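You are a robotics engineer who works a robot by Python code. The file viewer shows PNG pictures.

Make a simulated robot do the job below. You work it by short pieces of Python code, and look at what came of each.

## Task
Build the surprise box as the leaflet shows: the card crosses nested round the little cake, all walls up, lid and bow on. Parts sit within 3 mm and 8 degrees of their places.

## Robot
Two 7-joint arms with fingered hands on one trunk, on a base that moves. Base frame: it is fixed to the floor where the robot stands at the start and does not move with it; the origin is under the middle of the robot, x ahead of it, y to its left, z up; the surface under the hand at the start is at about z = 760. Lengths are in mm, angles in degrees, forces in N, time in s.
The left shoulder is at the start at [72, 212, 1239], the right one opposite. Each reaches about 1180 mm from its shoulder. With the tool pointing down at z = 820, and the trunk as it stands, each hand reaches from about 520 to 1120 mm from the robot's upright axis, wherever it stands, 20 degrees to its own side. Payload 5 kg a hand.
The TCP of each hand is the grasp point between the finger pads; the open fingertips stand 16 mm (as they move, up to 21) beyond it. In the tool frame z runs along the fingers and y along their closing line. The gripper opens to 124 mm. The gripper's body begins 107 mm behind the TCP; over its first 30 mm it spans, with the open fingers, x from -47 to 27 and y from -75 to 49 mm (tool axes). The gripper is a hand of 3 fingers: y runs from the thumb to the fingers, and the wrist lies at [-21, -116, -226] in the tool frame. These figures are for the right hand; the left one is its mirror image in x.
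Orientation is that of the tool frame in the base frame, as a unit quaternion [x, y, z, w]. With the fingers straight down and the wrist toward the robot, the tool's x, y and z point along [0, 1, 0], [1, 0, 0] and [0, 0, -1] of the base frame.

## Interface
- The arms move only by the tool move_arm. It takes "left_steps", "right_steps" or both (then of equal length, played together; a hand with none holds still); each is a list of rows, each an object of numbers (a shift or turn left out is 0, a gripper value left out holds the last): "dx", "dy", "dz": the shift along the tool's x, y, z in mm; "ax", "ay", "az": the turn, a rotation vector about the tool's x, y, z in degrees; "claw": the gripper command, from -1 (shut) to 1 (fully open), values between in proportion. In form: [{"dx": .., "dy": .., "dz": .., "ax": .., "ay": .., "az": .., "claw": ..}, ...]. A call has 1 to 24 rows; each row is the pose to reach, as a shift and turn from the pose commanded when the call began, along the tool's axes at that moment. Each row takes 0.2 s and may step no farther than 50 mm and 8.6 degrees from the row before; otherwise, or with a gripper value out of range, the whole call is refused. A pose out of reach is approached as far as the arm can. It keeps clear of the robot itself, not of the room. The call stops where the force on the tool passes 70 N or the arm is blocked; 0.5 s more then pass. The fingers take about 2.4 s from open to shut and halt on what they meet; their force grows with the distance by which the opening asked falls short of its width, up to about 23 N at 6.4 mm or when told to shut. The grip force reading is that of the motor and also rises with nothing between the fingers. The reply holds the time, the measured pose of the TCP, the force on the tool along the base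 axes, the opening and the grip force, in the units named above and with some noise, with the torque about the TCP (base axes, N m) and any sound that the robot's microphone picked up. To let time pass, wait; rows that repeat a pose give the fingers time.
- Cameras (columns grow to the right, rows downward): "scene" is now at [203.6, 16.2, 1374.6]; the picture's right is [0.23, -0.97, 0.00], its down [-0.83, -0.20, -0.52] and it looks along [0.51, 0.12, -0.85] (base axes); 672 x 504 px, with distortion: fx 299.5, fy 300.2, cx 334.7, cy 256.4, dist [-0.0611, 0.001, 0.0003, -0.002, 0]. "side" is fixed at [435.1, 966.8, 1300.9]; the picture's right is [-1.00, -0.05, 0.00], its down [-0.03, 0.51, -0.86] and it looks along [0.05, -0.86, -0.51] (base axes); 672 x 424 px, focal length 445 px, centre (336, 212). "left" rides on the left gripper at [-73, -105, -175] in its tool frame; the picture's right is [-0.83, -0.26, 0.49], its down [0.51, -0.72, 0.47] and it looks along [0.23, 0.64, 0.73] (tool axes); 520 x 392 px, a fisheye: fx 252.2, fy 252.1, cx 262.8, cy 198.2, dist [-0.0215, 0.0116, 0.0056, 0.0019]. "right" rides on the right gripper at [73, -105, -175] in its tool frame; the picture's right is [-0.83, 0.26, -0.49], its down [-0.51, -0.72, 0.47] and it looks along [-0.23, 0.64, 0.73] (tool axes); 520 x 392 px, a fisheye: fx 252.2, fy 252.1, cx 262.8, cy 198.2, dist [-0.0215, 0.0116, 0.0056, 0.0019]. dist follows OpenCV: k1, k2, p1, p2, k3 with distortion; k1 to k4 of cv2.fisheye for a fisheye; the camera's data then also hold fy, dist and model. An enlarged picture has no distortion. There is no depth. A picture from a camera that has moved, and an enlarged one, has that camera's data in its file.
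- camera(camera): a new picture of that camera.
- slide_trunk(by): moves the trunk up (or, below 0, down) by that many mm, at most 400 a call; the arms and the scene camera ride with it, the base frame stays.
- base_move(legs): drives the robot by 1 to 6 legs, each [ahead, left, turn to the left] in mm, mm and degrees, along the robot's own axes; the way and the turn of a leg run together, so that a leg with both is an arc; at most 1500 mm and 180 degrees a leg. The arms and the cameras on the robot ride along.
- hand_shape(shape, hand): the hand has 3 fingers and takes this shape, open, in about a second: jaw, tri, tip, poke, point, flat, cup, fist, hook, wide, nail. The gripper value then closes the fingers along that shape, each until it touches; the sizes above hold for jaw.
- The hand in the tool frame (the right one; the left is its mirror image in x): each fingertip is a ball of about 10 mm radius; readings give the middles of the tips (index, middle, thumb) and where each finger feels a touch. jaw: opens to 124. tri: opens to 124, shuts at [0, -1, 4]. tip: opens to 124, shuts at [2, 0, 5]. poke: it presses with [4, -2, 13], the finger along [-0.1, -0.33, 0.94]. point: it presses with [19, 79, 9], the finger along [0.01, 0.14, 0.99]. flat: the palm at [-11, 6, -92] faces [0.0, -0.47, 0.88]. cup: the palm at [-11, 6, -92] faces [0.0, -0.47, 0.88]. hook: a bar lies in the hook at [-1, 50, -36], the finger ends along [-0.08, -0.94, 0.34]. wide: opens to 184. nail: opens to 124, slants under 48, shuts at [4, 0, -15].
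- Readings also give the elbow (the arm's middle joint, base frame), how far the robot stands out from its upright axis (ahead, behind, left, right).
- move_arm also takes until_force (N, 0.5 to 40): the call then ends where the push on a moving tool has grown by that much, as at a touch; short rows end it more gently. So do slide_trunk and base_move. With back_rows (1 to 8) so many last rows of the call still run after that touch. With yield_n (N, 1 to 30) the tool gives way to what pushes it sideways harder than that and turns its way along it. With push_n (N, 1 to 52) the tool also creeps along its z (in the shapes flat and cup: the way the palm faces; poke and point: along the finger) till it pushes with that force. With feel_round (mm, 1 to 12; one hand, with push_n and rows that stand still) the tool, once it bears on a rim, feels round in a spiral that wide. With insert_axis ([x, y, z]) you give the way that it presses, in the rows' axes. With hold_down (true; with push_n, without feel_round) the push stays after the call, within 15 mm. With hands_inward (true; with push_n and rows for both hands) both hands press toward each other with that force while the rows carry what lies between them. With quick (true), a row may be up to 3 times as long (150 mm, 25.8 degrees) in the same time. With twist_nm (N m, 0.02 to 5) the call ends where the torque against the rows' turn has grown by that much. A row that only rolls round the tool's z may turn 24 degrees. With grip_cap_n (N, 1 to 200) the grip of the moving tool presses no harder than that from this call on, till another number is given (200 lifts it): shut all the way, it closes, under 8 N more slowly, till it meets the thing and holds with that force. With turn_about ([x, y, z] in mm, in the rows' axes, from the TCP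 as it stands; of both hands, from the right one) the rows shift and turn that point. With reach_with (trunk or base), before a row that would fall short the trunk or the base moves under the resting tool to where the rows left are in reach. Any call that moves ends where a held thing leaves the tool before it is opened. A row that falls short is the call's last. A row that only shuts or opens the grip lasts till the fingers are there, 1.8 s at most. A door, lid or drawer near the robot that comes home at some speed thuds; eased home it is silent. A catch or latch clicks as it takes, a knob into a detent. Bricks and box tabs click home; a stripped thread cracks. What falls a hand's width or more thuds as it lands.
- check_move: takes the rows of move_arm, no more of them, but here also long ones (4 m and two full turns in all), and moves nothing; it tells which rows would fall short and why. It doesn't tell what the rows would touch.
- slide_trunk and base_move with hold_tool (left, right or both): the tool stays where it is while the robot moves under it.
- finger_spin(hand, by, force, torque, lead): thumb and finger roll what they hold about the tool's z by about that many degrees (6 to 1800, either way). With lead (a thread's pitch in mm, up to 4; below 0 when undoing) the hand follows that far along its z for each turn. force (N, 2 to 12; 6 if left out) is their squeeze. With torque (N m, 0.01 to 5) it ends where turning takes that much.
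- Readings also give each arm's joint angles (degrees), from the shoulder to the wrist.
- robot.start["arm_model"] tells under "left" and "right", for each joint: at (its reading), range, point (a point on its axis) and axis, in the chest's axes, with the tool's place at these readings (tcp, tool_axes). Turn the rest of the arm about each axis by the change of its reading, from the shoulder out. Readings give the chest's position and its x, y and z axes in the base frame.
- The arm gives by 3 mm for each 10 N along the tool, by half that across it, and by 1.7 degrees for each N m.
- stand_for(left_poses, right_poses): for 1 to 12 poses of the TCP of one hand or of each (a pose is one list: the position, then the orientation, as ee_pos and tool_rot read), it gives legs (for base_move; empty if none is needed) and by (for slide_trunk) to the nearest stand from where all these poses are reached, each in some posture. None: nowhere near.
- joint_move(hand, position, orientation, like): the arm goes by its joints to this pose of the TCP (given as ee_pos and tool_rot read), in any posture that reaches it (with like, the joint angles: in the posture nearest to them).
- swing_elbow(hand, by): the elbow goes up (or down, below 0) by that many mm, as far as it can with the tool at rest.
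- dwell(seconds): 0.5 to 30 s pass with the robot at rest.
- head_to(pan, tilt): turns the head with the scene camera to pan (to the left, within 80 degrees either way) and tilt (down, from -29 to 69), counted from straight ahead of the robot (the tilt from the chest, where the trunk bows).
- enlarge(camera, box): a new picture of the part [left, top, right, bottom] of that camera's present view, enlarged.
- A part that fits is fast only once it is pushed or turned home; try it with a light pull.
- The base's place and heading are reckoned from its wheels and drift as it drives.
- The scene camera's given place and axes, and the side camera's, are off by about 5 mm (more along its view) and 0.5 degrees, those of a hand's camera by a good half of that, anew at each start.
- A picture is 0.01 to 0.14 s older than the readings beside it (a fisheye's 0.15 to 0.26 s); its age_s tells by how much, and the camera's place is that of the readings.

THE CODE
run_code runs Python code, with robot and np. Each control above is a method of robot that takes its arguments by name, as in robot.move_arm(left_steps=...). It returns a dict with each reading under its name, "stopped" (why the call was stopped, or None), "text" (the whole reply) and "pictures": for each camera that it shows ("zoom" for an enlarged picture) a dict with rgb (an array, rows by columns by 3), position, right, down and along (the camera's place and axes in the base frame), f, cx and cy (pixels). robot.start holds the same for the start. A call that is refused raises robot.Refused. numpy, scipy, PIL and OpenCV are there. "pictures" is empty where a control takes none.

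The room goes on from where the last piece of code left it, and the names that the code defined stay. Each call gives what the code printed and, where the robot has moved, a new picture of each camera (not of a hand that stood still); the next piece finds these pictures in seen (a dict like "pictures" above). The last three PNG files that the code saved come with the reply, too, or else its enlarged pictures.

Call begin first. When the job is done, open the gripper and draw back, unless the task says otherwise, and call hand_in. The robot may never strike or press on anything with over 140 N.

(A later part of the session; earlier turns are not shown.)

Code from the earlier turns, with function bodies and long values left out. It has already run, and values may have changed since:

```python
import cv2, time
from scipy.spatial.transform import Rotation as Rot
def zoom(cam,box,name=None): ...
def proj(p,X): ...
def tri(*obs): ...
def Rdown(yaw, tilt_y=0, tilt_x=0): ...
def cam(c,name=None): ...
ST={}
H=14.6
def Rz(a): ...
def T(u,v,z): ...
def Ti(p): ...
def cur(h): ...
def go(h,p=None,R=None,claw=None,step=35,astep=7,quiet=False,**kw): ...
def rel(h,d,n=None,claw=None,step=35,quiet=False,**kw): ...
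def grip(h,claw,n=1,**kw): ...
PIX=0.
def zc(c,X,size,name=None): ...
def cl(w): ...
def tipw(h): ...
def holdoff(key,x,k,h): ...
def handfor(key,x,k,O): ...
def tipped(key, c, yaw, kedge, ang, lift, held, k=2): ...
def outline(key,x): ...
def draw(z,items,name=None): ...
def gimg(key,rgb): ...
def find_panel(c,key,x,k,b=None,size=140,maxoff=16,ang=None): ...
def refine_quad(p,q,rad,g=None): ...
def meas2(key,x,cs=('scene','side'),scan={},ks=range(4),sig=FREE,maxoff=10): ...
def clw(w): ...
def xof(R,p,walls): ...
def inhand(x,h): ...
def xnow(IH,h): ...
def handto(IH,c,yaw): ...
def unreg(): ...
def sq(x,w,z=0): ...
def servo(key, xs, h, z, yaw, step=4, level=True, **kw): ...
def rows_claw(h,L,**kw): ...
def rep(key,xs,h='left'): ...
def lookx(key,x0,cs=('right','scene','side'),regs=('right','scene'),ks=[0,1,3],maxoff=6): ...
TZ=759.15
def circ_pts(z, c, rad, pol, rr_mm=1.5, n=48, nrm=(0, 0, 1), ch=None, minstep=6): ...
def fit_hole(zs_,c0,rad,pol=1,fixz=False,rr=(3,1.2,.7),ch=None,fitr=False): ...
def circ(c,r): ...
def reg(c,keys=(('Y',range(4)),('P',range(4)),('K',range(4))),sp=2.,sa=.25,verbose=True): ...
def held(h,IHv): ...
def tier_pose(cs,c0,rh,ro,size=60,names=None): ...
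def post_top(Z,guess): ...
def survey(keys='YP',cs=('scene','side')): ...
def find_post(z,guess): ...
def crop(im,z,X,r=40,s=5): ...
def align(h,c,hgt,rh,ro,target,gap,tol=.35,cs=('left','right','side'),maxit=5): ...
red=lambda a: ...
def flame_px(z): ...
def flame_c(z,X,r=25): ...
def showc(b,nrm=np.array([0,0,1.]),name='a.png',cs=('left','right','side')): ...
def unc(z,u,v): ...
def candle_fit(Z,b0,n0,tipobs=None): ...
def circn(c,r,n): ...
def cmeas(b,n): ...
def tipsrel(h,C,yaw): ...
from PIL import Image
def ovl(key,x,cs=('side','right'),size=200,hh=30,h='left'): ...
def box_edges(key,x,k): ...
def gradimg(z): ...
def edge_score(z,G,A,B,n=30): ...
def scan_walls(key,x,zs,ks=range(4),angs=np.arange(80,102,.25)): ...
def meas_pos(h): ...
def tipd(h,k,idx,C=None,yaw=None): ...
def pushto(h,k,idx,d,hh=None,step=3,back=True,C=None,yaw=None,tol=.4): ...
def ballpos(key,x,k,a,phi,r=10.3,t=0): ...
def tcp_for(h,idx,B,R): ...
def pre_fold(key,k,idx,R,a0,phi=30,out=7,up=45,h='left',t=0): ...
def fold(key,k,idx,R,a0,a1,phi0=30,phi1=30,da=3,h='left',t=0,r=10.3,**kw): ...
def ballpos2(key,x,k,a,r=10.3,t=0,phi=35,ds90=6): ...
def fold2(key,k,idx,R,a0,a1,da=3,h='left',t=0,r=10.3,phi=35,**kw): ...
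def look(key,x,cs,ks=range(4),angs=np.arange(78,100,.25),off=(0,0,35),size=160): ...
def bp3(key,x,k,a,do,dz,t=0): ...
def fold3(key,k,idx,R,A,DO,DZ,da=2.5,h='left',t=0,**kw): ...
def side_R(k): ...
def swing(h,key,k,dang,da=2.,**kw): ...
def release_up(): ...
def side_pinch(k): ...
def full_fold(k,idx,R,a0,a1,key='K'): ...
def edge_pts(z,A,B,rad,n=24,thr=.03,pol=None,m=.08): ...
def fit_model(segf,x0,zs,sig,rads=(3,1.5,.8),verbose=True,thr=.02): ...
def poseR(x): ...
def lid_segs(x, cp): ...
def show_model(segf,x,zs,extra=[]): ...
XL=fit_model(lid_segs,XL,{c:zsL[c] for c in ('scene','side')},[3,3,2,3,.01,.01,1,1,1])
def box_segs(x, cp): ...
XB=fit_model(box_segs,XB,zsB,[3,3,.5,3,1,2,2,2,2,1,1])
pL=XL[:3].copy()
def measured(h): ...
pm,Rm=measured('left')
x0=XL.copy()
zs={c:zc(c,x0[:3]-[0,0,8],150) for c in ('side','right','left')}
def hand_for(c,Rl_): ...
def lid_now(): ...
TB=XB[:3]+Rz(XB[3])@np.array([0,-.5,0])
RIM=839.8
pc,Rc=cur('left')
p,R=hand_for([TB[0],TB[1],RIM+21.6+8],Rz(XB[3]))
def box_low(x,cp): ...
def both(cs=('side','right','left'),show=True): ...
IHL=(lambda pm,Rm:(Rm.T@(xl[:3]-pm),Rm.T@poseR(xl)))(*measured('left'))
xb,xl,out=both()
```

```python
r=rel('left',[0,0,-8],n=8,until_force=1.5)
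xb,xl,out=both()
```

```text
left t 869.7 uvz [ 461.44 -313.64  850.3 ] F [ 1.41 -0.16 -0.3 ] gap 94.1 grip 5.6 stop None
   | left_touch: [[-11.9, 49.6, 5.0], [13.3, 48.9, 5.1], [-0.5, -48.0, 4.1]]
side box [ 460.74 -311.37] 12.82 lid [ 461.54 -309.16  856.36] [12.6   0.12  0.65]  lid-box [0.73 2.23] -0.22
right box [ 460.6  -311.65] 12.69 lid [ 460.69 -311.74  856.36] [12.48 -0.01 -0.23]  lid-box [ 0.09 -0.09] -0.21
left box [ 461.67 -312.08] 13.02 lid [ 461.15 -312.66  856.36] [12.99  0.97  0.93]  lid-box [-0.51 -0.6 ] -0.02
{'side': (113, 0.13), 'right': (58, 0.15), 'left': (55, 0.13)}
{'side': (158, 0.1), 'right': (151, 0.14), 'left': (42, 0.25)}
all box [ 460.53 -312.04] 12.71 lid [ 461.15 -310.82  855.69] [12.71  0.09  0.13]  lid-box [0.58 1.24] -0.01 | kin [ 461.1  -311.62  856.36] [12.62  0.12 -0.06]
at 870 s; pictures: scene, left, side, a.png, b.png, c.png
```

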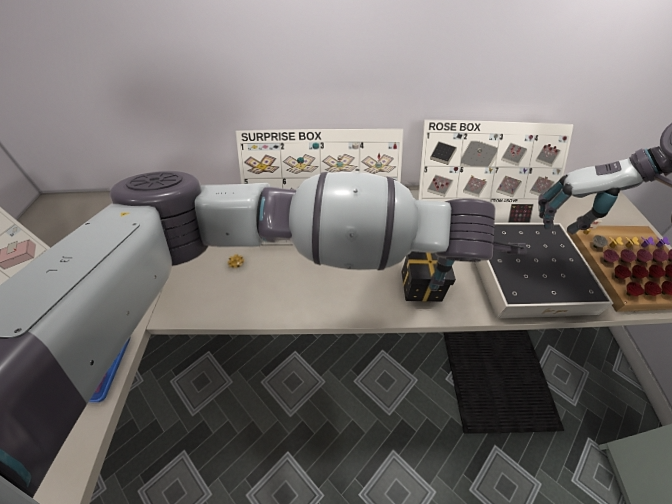

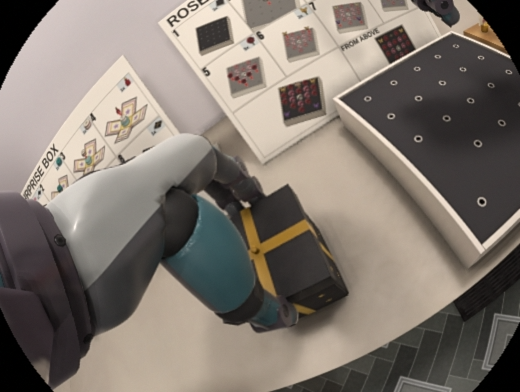

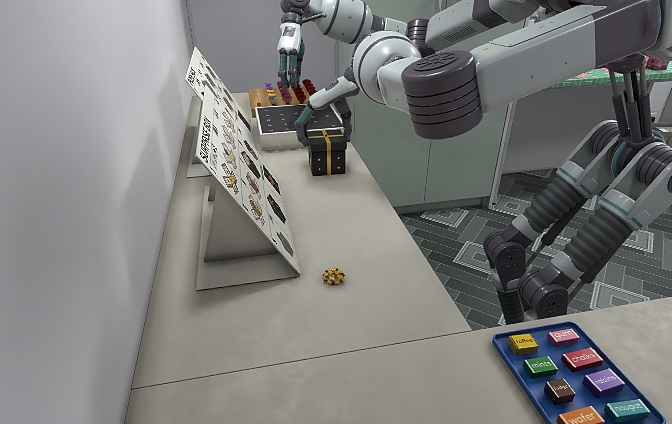

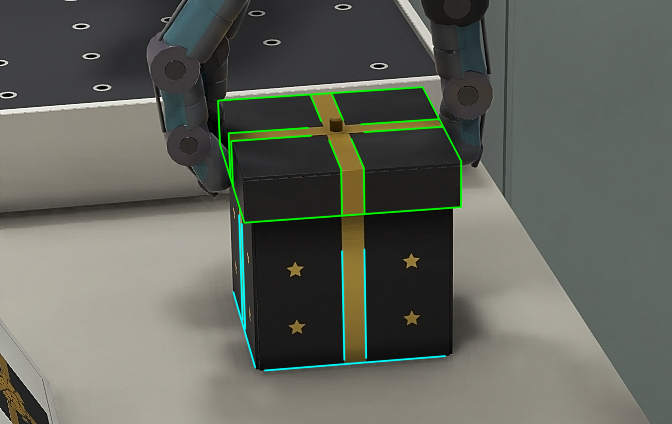

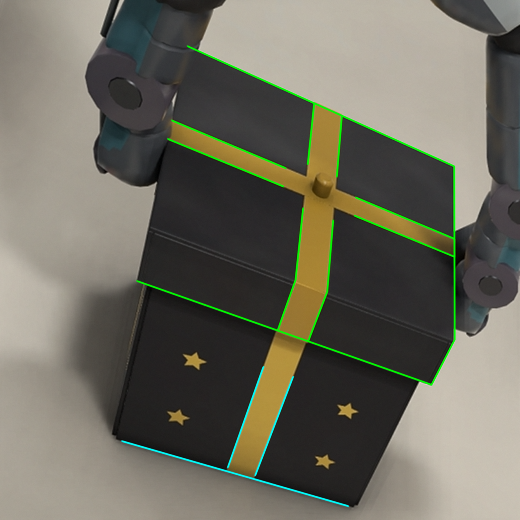

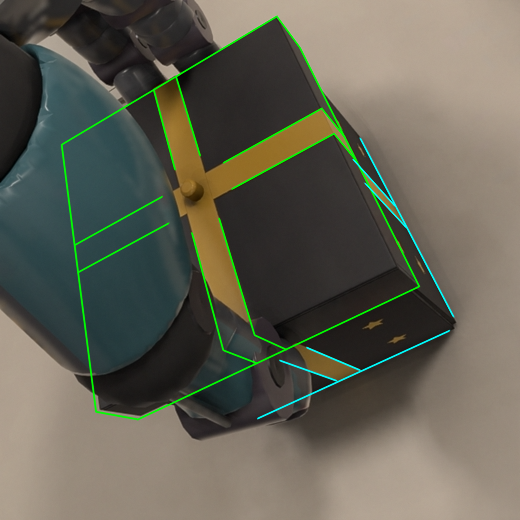

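```python
r=rel('left',Rz(XB[3])@np.array([-.4,0,-19]),n=19,until_force=2.5); print(r['text'][-600:])
xb,xl,out=both()
```

```text
left t 873.9 uvz [ 459.63 -313.07  835.3 ] F [ 1.45 -0.79  1.5 ] gap 91.5 grip 5.8 stop stopped in row 18 (left hand): the force on the tool changed by as much as was asked; the commanded pose now lies on the row's line, as far along as the tool got
   | left_touch: [[-13.4, 48.8, 5.5], [13.0, 48.2, 4.2], [0.1, -49.8, 3.2]]
   | stopped in row 18 (left hand): the force on the tool changed by as much as was asked; the commanded pose now lies on the row's line, as far along as the tool got
les: [56.9, 56.4, -8.2, 85.7, 89.8, -91.8, -57.6]
right_elbow: [235.3, -660.4, 1022.2]
left joints allow a turn about the tool's z of: [250.0, -90.0]
trunk travel left (down, up): [-432.0, 132.0]
robot x, y, heading: [-146.1, -133.4, 14.6]
stands out: [743.0, 260.0, 313.0, 734.0]
chest position: [-94.9, -120.4, 1246.8]
chest axes: [[0.8601, 0.2227, -0.459], [-0.2506, 0.9681, 0.0], [0.4444, 0.1151, 0.8884]]
head pan, tilt: [-0.1, 50.0]
stopped in row 18 (left hand): the force on the tool changed by as much as was asked; the commanded pose now lies on the row's line, as far along as the tool got
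side box [ 460.71 -311.37] 12.79 lid [ 459.6  -312.64  841.36] [12.56  0.03  0.37]  lid-box [-1.07 -1.3 ] -0.22
right box [ 460.55 -311.37] 12.72 lid [ 459.71 -311.38  841.36] [12.66 -0.05 -0.42]  lid-box [-0.84 -0.04] -0.05
left box [ 460.62 -312.17] 12.92 lid [ 459.76 -312.67  841.36] [12.93  0.38 -0.04]  lid-box [-0.85 -0.52] 0.01
{'side': (113, 0.12), 'right': (58, 0.25), 'left': (76, 0.14)}
{'side': (160, 0.11), 'right': (145, 0.11), 'left': (117, 0.18)}
all box [ 460.55 -312.15] 12.72 lid [ 459.63 -312.55  841.46] [12.65  0.02  0.29]  lid-box [-0.91 -0.44] -0.07 | kin [ 459.28 -311.04  841.36] [12.78  0.13 -0.07]
at 874 s; pictures: scene, left, side, a.png, b.png, c.png
```

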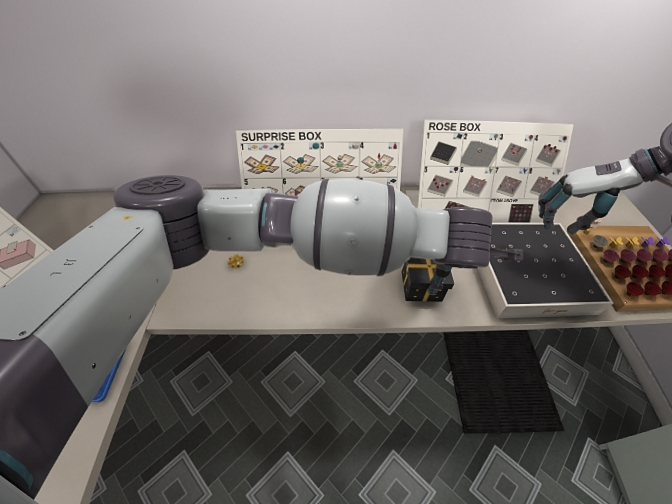

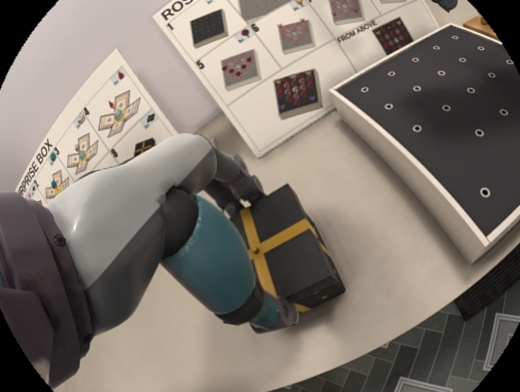

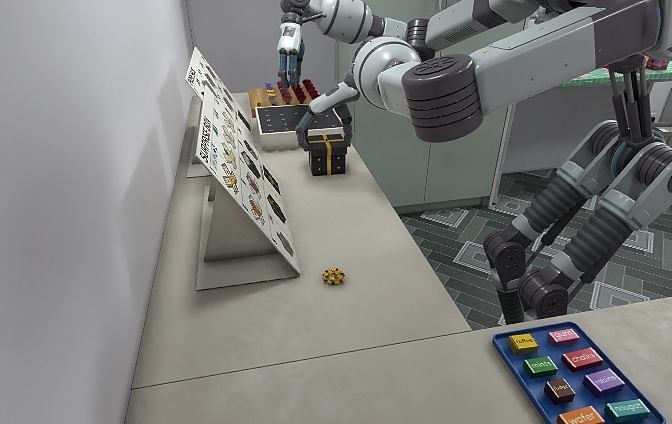

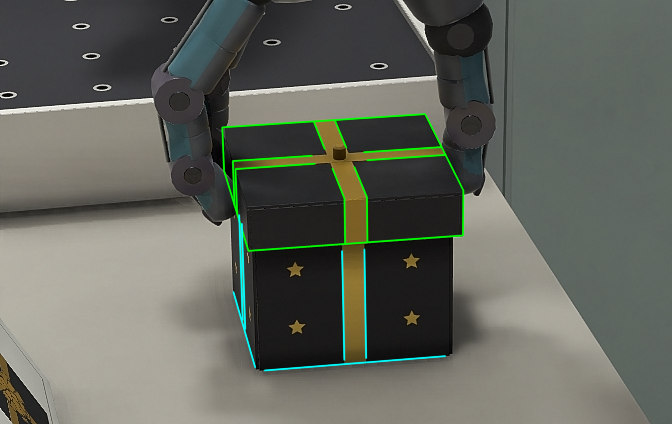

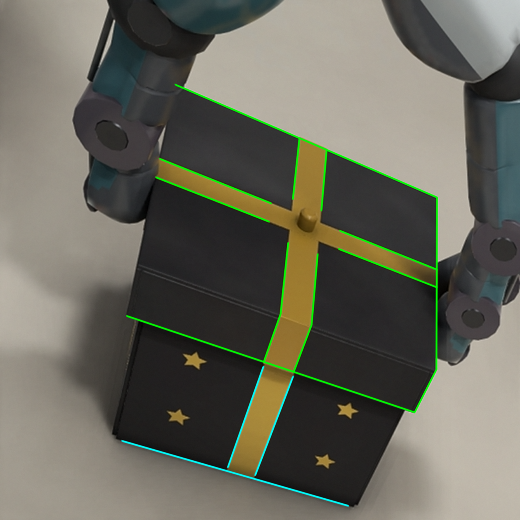

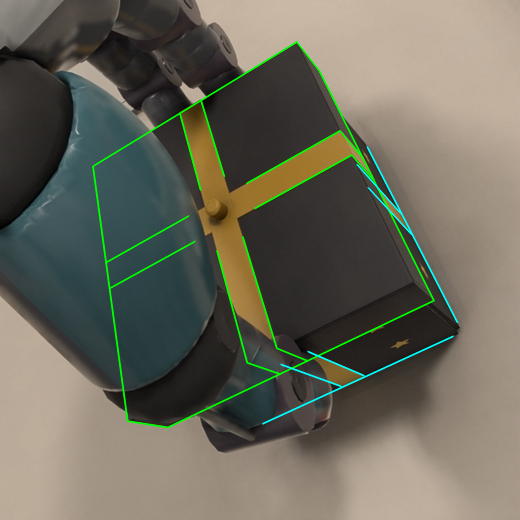

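```python
grip('left',cl(116),4)
rel('left',[0,0,30],step=10,quiet=True); rel('left',[0,0,60],quiet=True)
go('left',T(500,100,900),Rdown(H-20),quiet=True)
zs={c:zc(c,np.array([TB[0],TB[1],815]),170) for c in ('scene','side','right')}
xb=fit_model(box_low,XB,zs,[3,3,.01,3,.01,.01,.01,.01,.01,.01,.01]); xl=fit_model(lid_segs,xl,zs,[3,3,3,3,3,3,.01,.01,.01])
print('box',Ti(xb[:3])[:2],round(xb[3],2),'lid',Ti(xl[:3]),xl[3:6],' lid-box',(xl[:3]-xb[:3])[:2]@Rz(xb[3])[:2,:2])
BW=T(548,178,770)
zb={c:zc(c,BW,90,n+'.png') for c,n in zip(('scene','side','left'),'abc')}
```

```text
left t 875.9 uvz [ 459.65 -312.97  834.9 ] F [0.73 0.43 0.1 ] gap 113.7 grip 0.0 stop None
   | left_mean force: [0.18, -0.03, 0.23]
{'scene': (105, 0.15), 'side': (58, 0.11), 'right': (38, 0.02)}
{'scene': (190, 0.11), 'side': (27, 0.52), 'right': (161, 0.08)}
box [ 460.42 -311.37] 12.4 lid [ 459.11 -311.5   842.55] [12.43  0.14 -0.26]  lid-box [-1.31 -0.19]
at 881 s; pictures: scene, left, side, a.png, b.png, c.png
```

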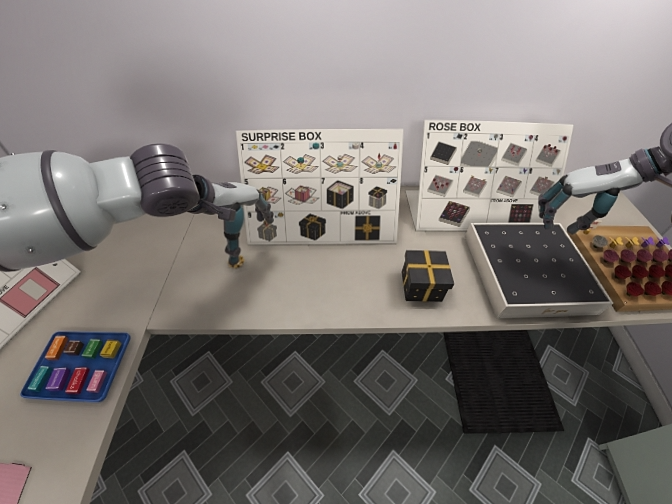

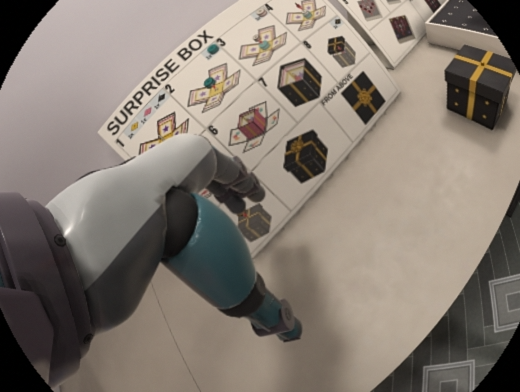

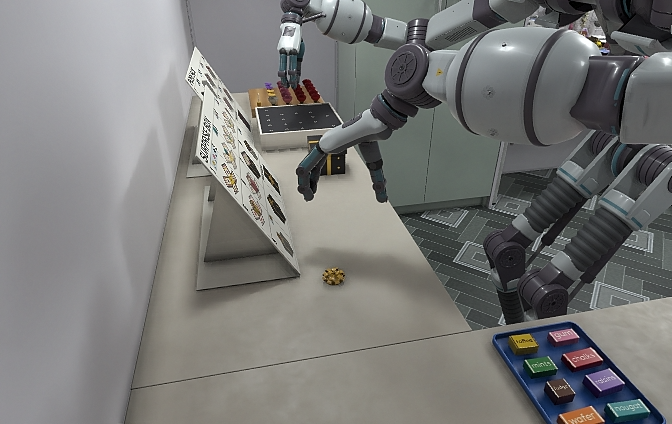

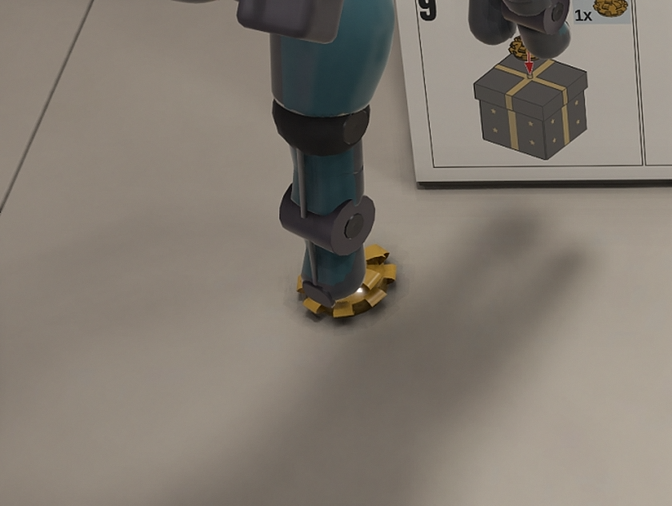

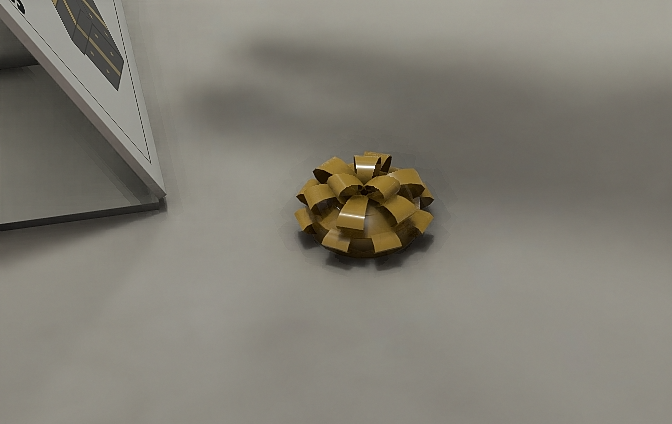

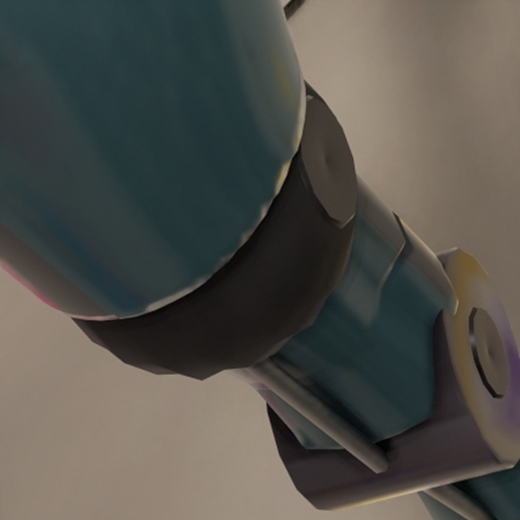

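```python
go('left',T(500,250,850),Rdown(H),quiet=True)
zb={c:zc(c,BW,90) for c in ('scene','side','left')}
Image.fromarray(zb['left']['rgb']).save('a.png'); Image.fromarray(zb['scene']['rgb']).save('b.png')
zz=zoom('scene',[290,200,402,284],'c.png')
```

```text
at 883 s; pictures: scene, left, side, a.png, b.png, c.png
```

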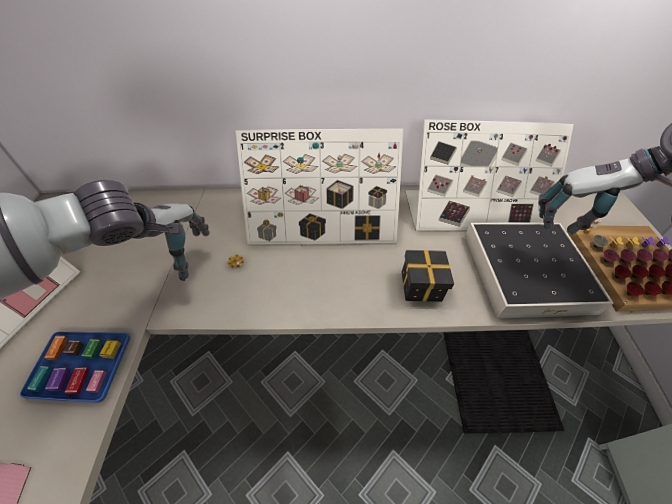

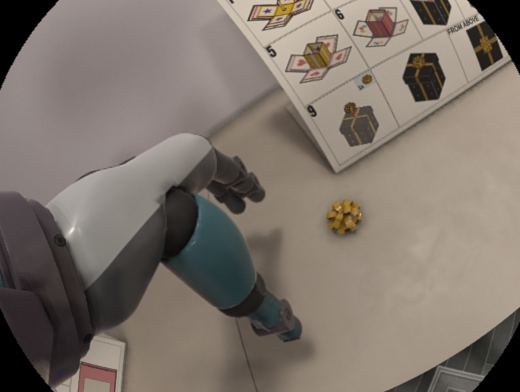

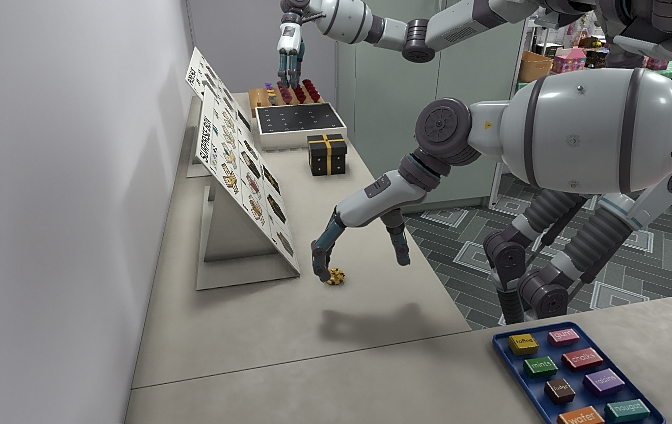

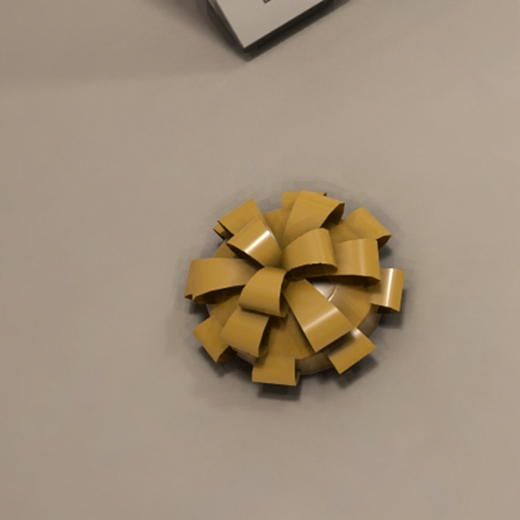

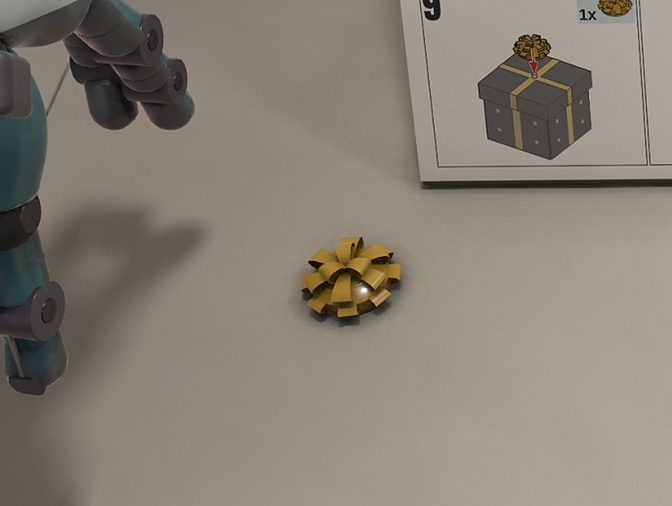

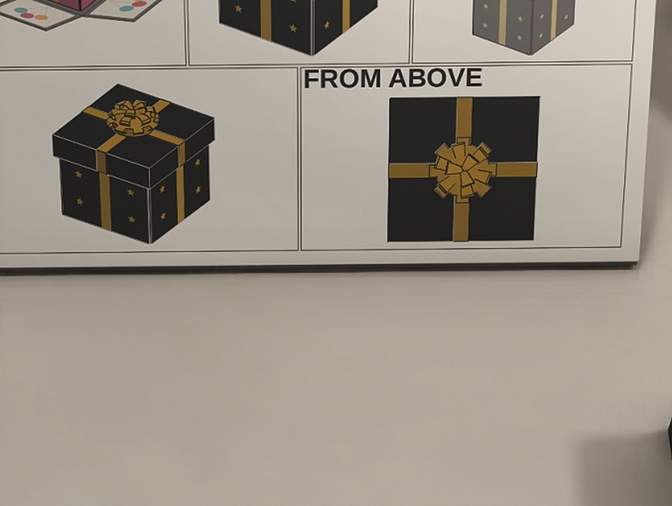

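```python
zbL=zb['left']; zbS=zb['scene']
print(tri((zbL,284.5,270),(zbS,347.5,267)))
BT=tri((zbL,284.5,270),(zbS,347.5,267))[0]; print(Ti(BT))
# a second, steeper view
Rv=Rdown(H,0,18)
go('left',T(560,235,835),Rv,quiet=True); print(Ti(cam('left')['position']))
zbL2=zc('left',BW,70,'a.png')
go('left',T(500,200,880),Rdown(H),quiet=True)
go('left',T(500,-90,850),Rdown(H+10),quiet=True)
p=cam('left'); Image.fromarray(p['rgb']).save('b.png')
```

```text
(array([476.98, 302.33, 773.52]), [0.1, 0.1])
[537.79 172.33 773.52]
[ 512.5   162.46 1033.9 ]
   off by 2.8 0.4
   off by 3.3 0.4
at 888 s; pictures: scene, left, side, a.png, b.png
```

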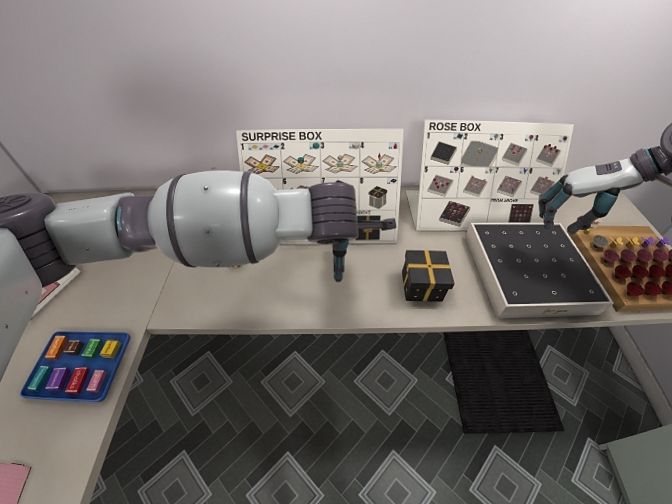

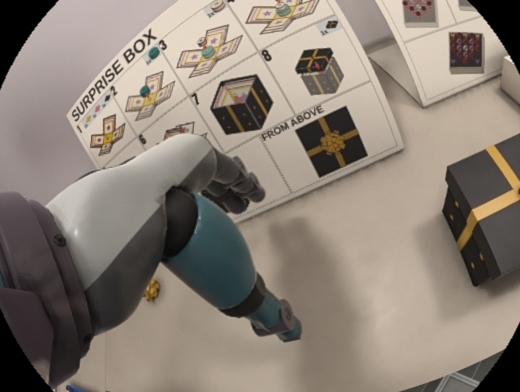

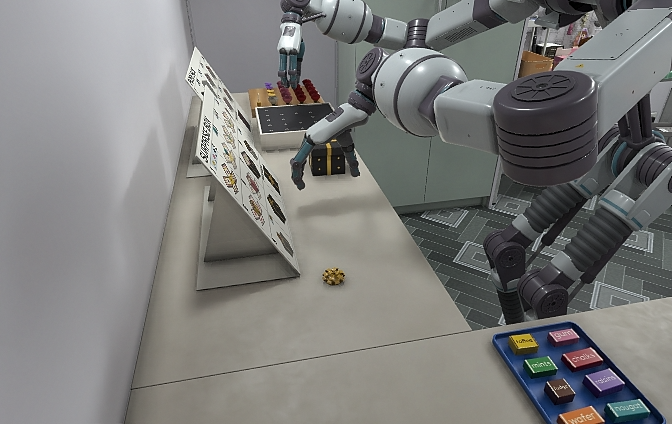

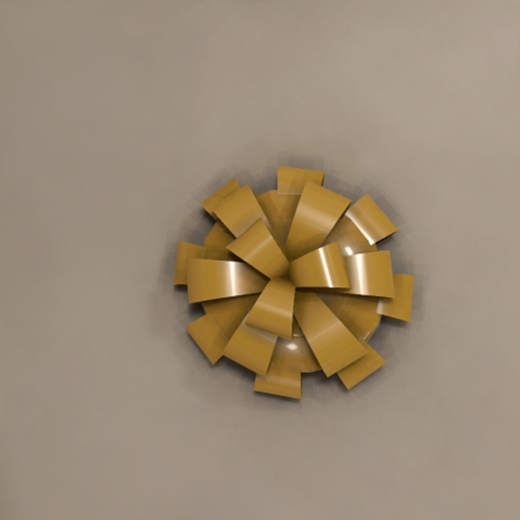

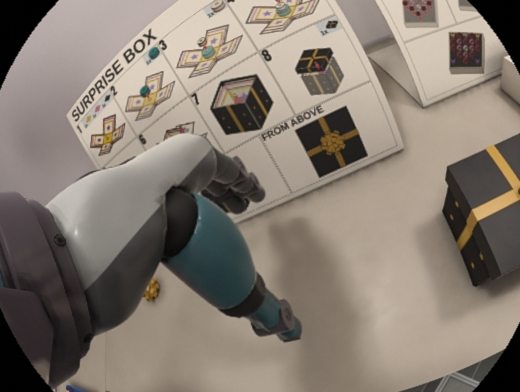

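```python
zz=zoom('left',[288,98,378,188],'a.png'); print(zz['rgb'].shape)
def rectify(z,c,zz_,size=60,n=780,yaw=0):
    g=np.linspace(size/2,-size/2,n); A_,B_=np.meshgrid(g,g,indexing='ij')   # rows: +x up, cols: +y left
    Q=np.array([c[0],c[1],zz_])+np.stack([A_.ravel(),B_.ravel(),0*A_.ravel()],1)@Rz(yaw).T
    q=(proj(z,Q)-PIX).astype(np.float32).reshape(n,n,2)
    return cv2.remap(z['rgb'],q[...,0],q[...,1],cv2.INTER_CUBIC)
print(tri((zbL,284.5,270),(zbS,347.5,267),(zbL2,288,275)))
Image.fromarray(rectify(zbL2,BT,766)).save('b.png')
```

```text
(520, 520, 3)
(array([477.51, 302.64, 772.76]), [0.2, 0.2, 0.1])
at 888 s; pictures: a.png, b.png
```

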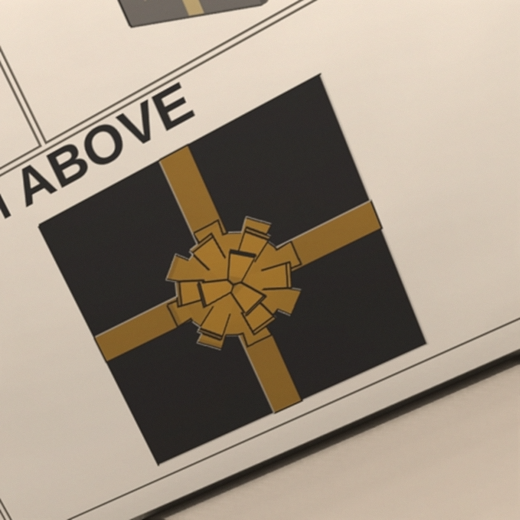

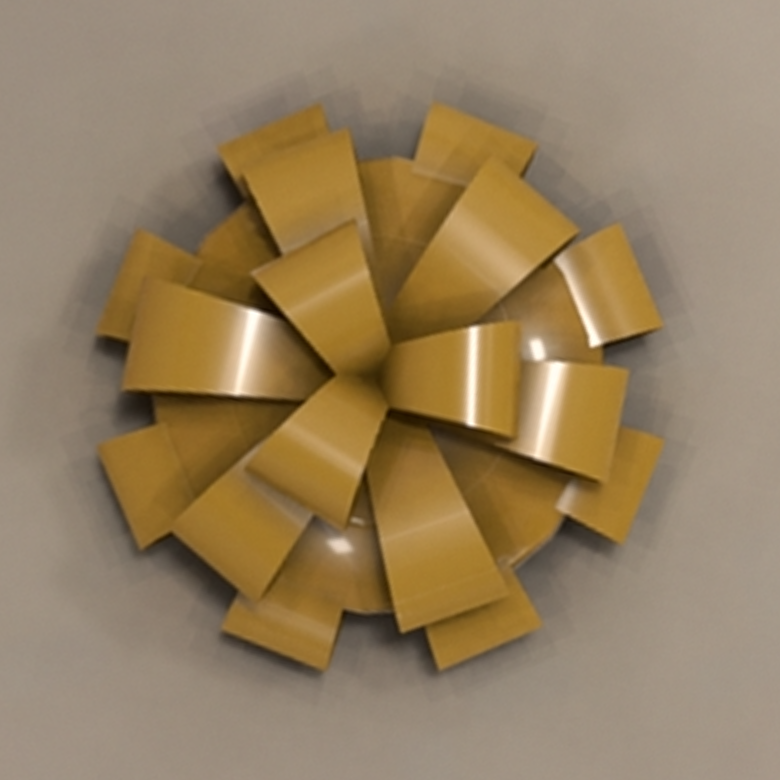

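```python
src=np.float32([(39,226),(321,73),(427,343),(159,465)]); s_=13*96.8
dst=np.float32([(390-s_/2,390-s_/2),(390+s_/2,390-s_/2),(390+s_/2,390+s_/2),(390-s_/2,390+s_/2)])
Hm=cv2.getPerspectiveTransform(src,dst)
Image.fromarray(cv2.warpPerspective(zz['rgb'],Hm,(780,780),flags=cv2.INTER_CUBIC)).save('a.png')
```

```text
at 888 s; pictures: a.png
```

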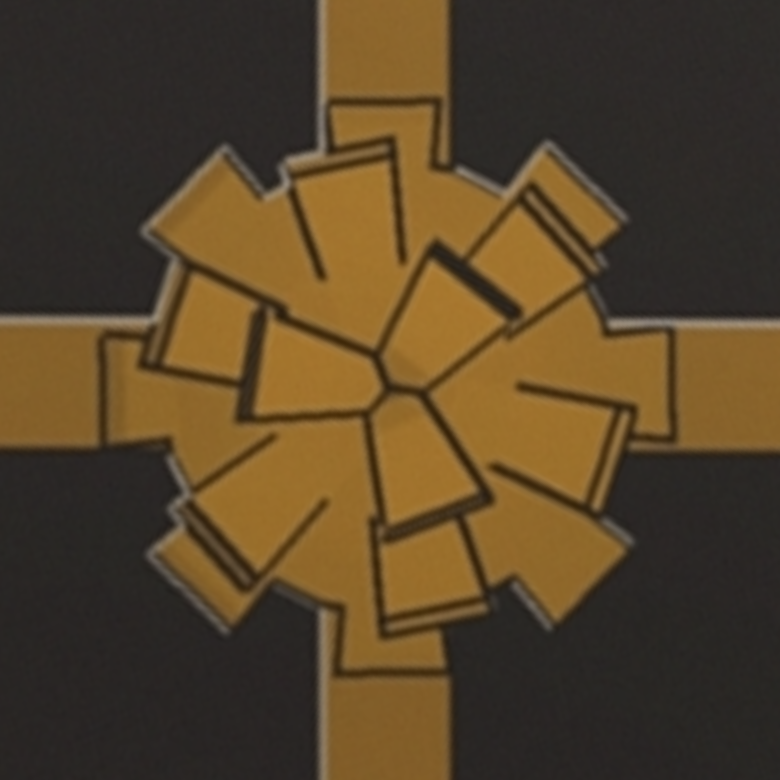

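```python
BC=np.array([477.4,302.8,TZ]); YB=-22.3; RB=Rdown(YB)
go('left',T(500,60,890),Rdown(H-10),claw=cl(62),quiet=True)
go('left',[BC[0],BC[1],850],RB,quiet=True)
go('left',[BC[0],BC[1],800],RB,quiet=True)
go('left',[BC[0],BC[1],784],RB,step=5); print(tipsrel('left',BC,YB))
z=zc('side',BC+[0,0,10],120,'a.png'); z=zc('left',BC+[0,0,10],120,'b.png'); z=zc('scene',BC+[0,0,10],120,'c.png')
```

```text
off by 2.7 0.0
left t 893.2 uvz [540.31 171.65 784.1 ] F [ 1.06 -0.69  0.2 ] gap 61.3 grip 0.2 stop None
   | left_mean force: [-0.23, 0.09, -0.34]
   off by 2.3 0.0
[[ 43.93 -11.71  19.45]
 [ 42.62  13.69  19.85]
 [-38.77   0.45  21.15]]
at 893 s; pictures: scene, left, side, a.png, b.png, c.png
```

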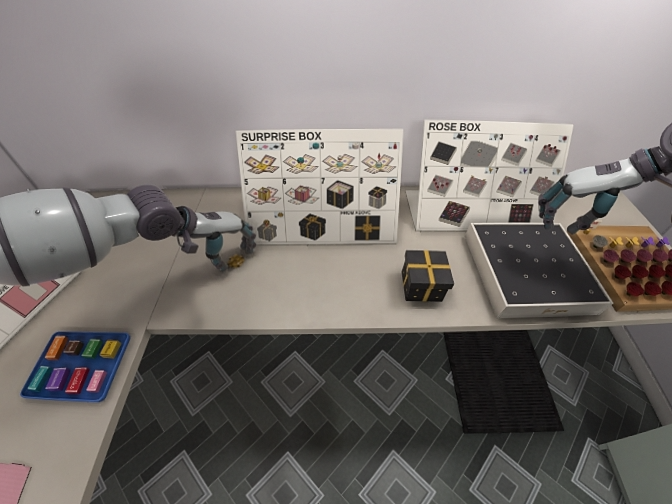

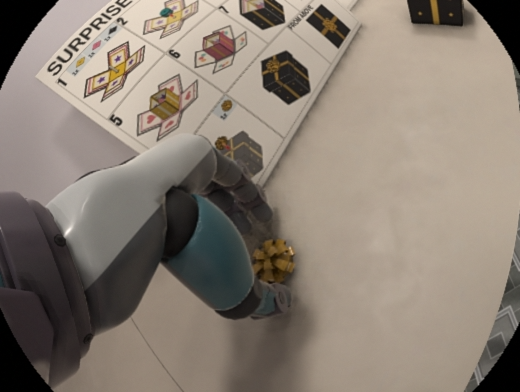

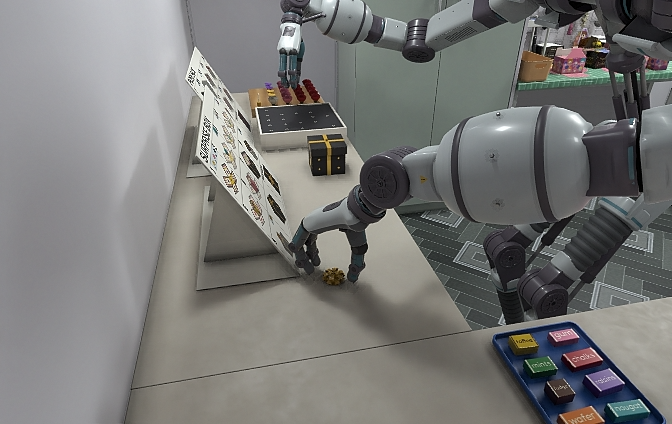

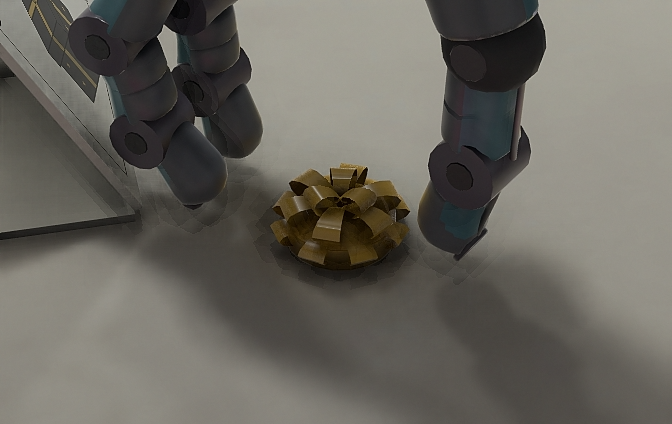

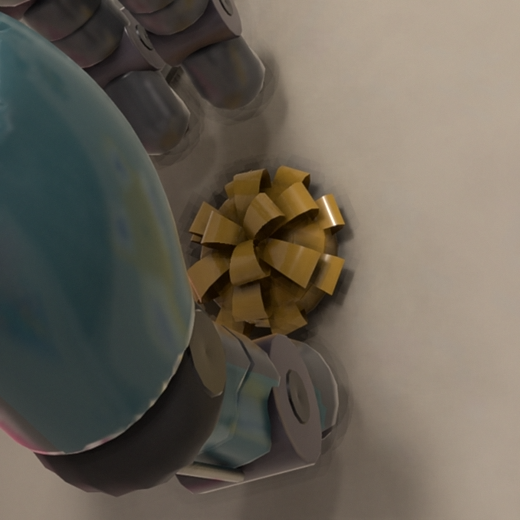

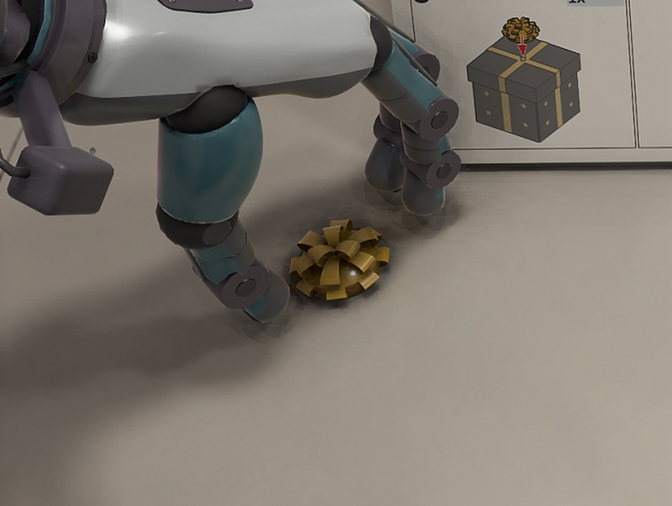

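```python
pc,_=cur('left'); sh=Rz(YB)@np.array([-2.2,0,0])
go('left',[pc[0]+sh[0],pc[1]+sh[1],780],RB,step=2); print(tipsrel('left',BC,YB))
r=rel('left',[0,0,-8],n=8,until_force=1.5); print(tipsrel('left',BC,YB))
rel('left',[0,0,1.2],quiet=True); print(tipsrel('left',BC,YB))
r=grip('left',cl(20),4,grip_cap_n=4); print(tipsrel('left',BC,YB))
z=zc('side',BC+[0,0,10],120,'a.png'); z=zc('left',BC+[0,0,10],90,'b.png'); z=zc('scene',BC+[0,0,10],120,'c.png')
```

```text
left t 894.3 uvz [537.25 173.37 781.7 ] F [ 0.21 -0.37 -1.  ] gap 61.3 grip 0.1 stop None
   | left_mean force: [0.22, -0.17, 0.02]
   off by 2.2 0.0
[[ 40.44 -12.16  17.05]
 [ 39.13  13.24  17.45]
 [-42.26  -0.01  18.75]]
left t 896.2 uvz [537.09 171.97 775.9 ] F [-0.34  0.29  0.4 ] gap 62.5 grip 0.1 stop stopped in row 7 (left hand): the force on the tool changed by as much as was asked; the commanded pose now lies on the row's line, as far along as the tool got
   | stopped in row 7 (left hand): the force on the tool changed by as much as was asked; the commanded pose now lies on the row's line, as far along as the tool got
[[ 41.16 -13.38  11.25]
 [ 39.25  10.82  10.85]
 [-42.35  -1.33  12.55]]
[[ 42.4  -12.44  12.65]
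 [ 40.48  11.76  12.25]
 [-41.11  -0.39  13.95]]
left t 898.6 uvz [538.74 171.95 777.5 ] F [ 0.09 -0.44 -0.1 ] gap 31.9 grip 4.3 stop None
   | left_mean force: [0.15, 0.06, 0.24]
   | left_touch: [[-10.3, 17.5, 7.4], [8.8, 17.4, 6.7], [-0.4, -19.1, 6.5]]
[[ 25.6  -12.51  13.51]
 [ 26.19  11.49  13.43]
 [-26.81  -0.34  14.87]]
at 899 s; pictures: scene, left, side, a.png, b.png, c.png
```

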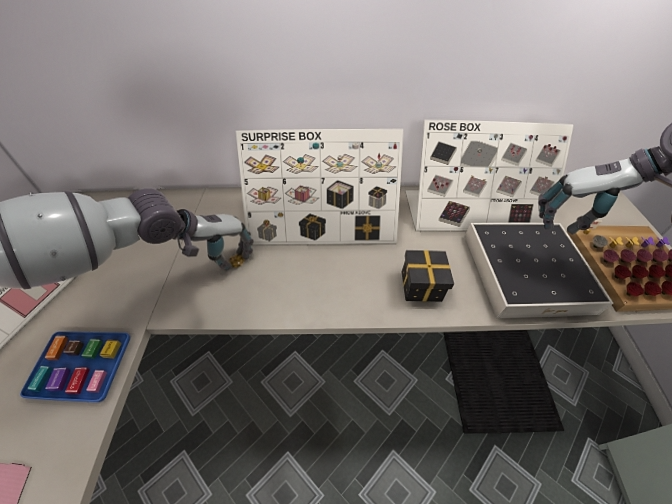

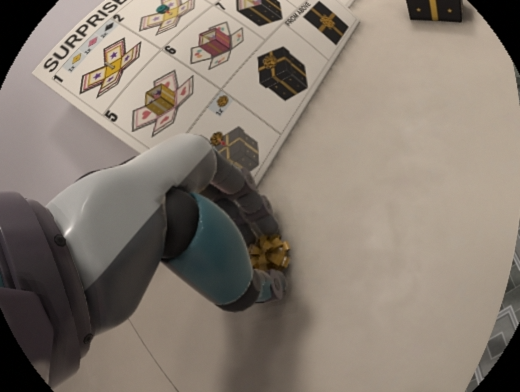

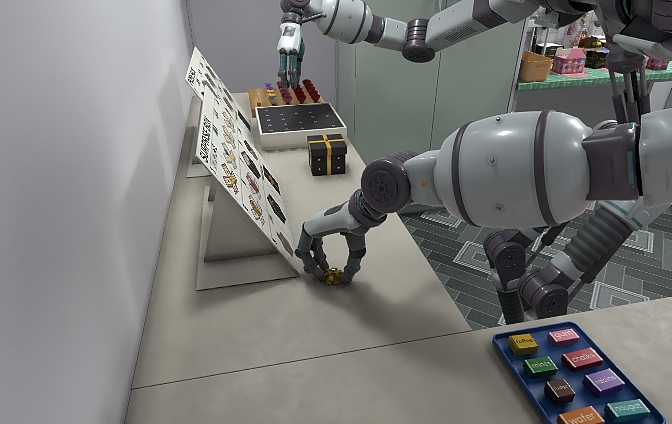

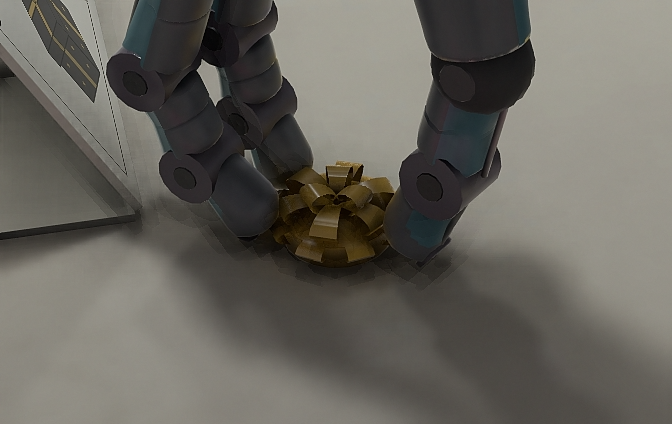

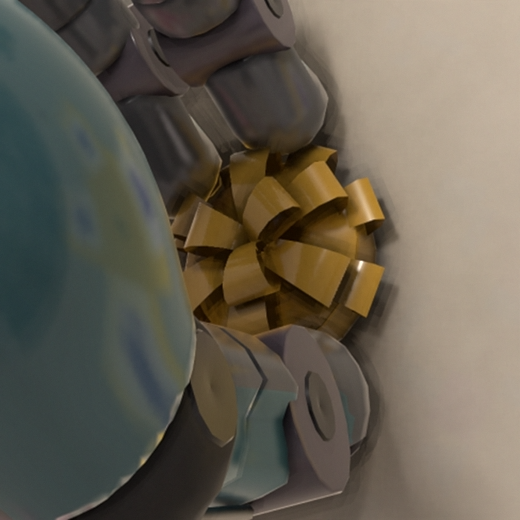

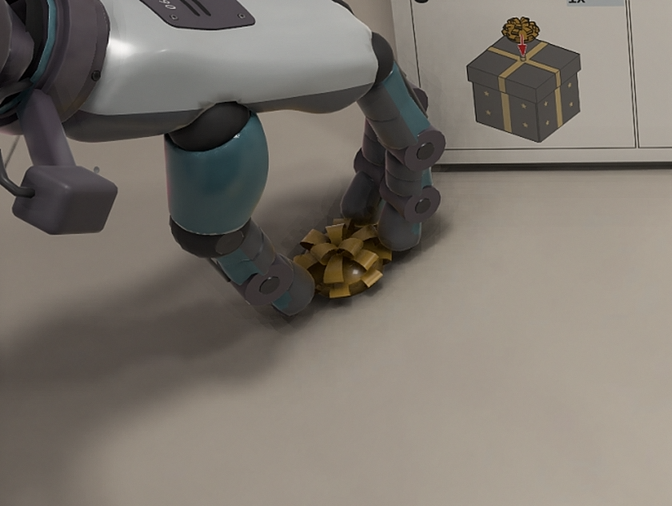

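```python
grip('left',cl(46),3)
r=rel('left',[0,0,-3],n=4,until_force=1.5); print(tipsrel('left',BC,YB))
r=grip('left',cl(20),4,grip_cap_n=4); print(tipsrel('left',BC,YB))
pm0,Rm0=measured('left'); zT={c:zc(c,BC+[0,0,10],90) for c in ('side','left','scene')}
rel('left',[0,0,24],step=6)
pm,Rm=measured('left'); zU={c:zc(c,BC+[0,0,10]+pm-pm0,90) for c in ('side','left','scene')}
for c,n in zip(zT,'abc'):
    a,b=zT[c]['rgb'],zU[c]['rgb']; hh,ww=a.shape[:2]; sl=(slice(hh//2-170,hh//2+170),slice(ww//2-200,ww//2+200))
    Image.fromarray(np.hstack([a[sl],b[sl]])).save(n+'.png')
```

```text
left t 900.4 uvz [538.74 171.95 777.3 ] F [-0.1   0.03 -0.3 ] gap 43.8 grip 0.1 stop None
   | left_mean force: [0.12, 0.15, 0.2]
left t 901.8 uvz [537.7  171.91 776.5 ] F [-0.03 -0.51  0.5 ] gap 46.0 grip 0.1 stop stopped in row 4 (left hand): the force on the tool changed by as much as was asked; the commanded pose now lies on the row's line, as far along as the tool got
   | stopped in row 4 (left hand): the force on the tool changed by as much as was asked; the commanded pose now lies on the row's line, as far along as the tool got
[[ 32.78 -14.77  12.55]
 [ 33.26  12.03  13.15]
 [-33.53  -0.4   13.65]]
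left t 903.1 uvz [538.7  172.58 778.2 ] F [-0.49 -0.7   1.3 ] gap 28.6 grip 3.9 stop None
   | left_mean force: [-0.08, -0.07, 0.71]
   | left_touch: [[-10.9, 16.9, 8.4], [7.9, 18.4, 6.1], [0.6, -19.4, 5.4]]
[[ 24.59 -12.53  12.61]
 [ 25.28  12.17  14.23]
 [-27.62   0.24  15.27]]
left t 904.4 uvz [537.83 172.81 800.9 ] F [ 0.34 -0.29 -0.2 ] gap 28.5 grip 4.2 stop None
   | left_mean force: [-0.1, 0.25, -0.27]
   | left_touch: [[-11.5, 17.1, 8.4], [7.9, 18.1, 7.0], [0.1, -19.4, 6.2]]
at 904 s; pictures: scene, left, side, a.png, b.png, c.png
```

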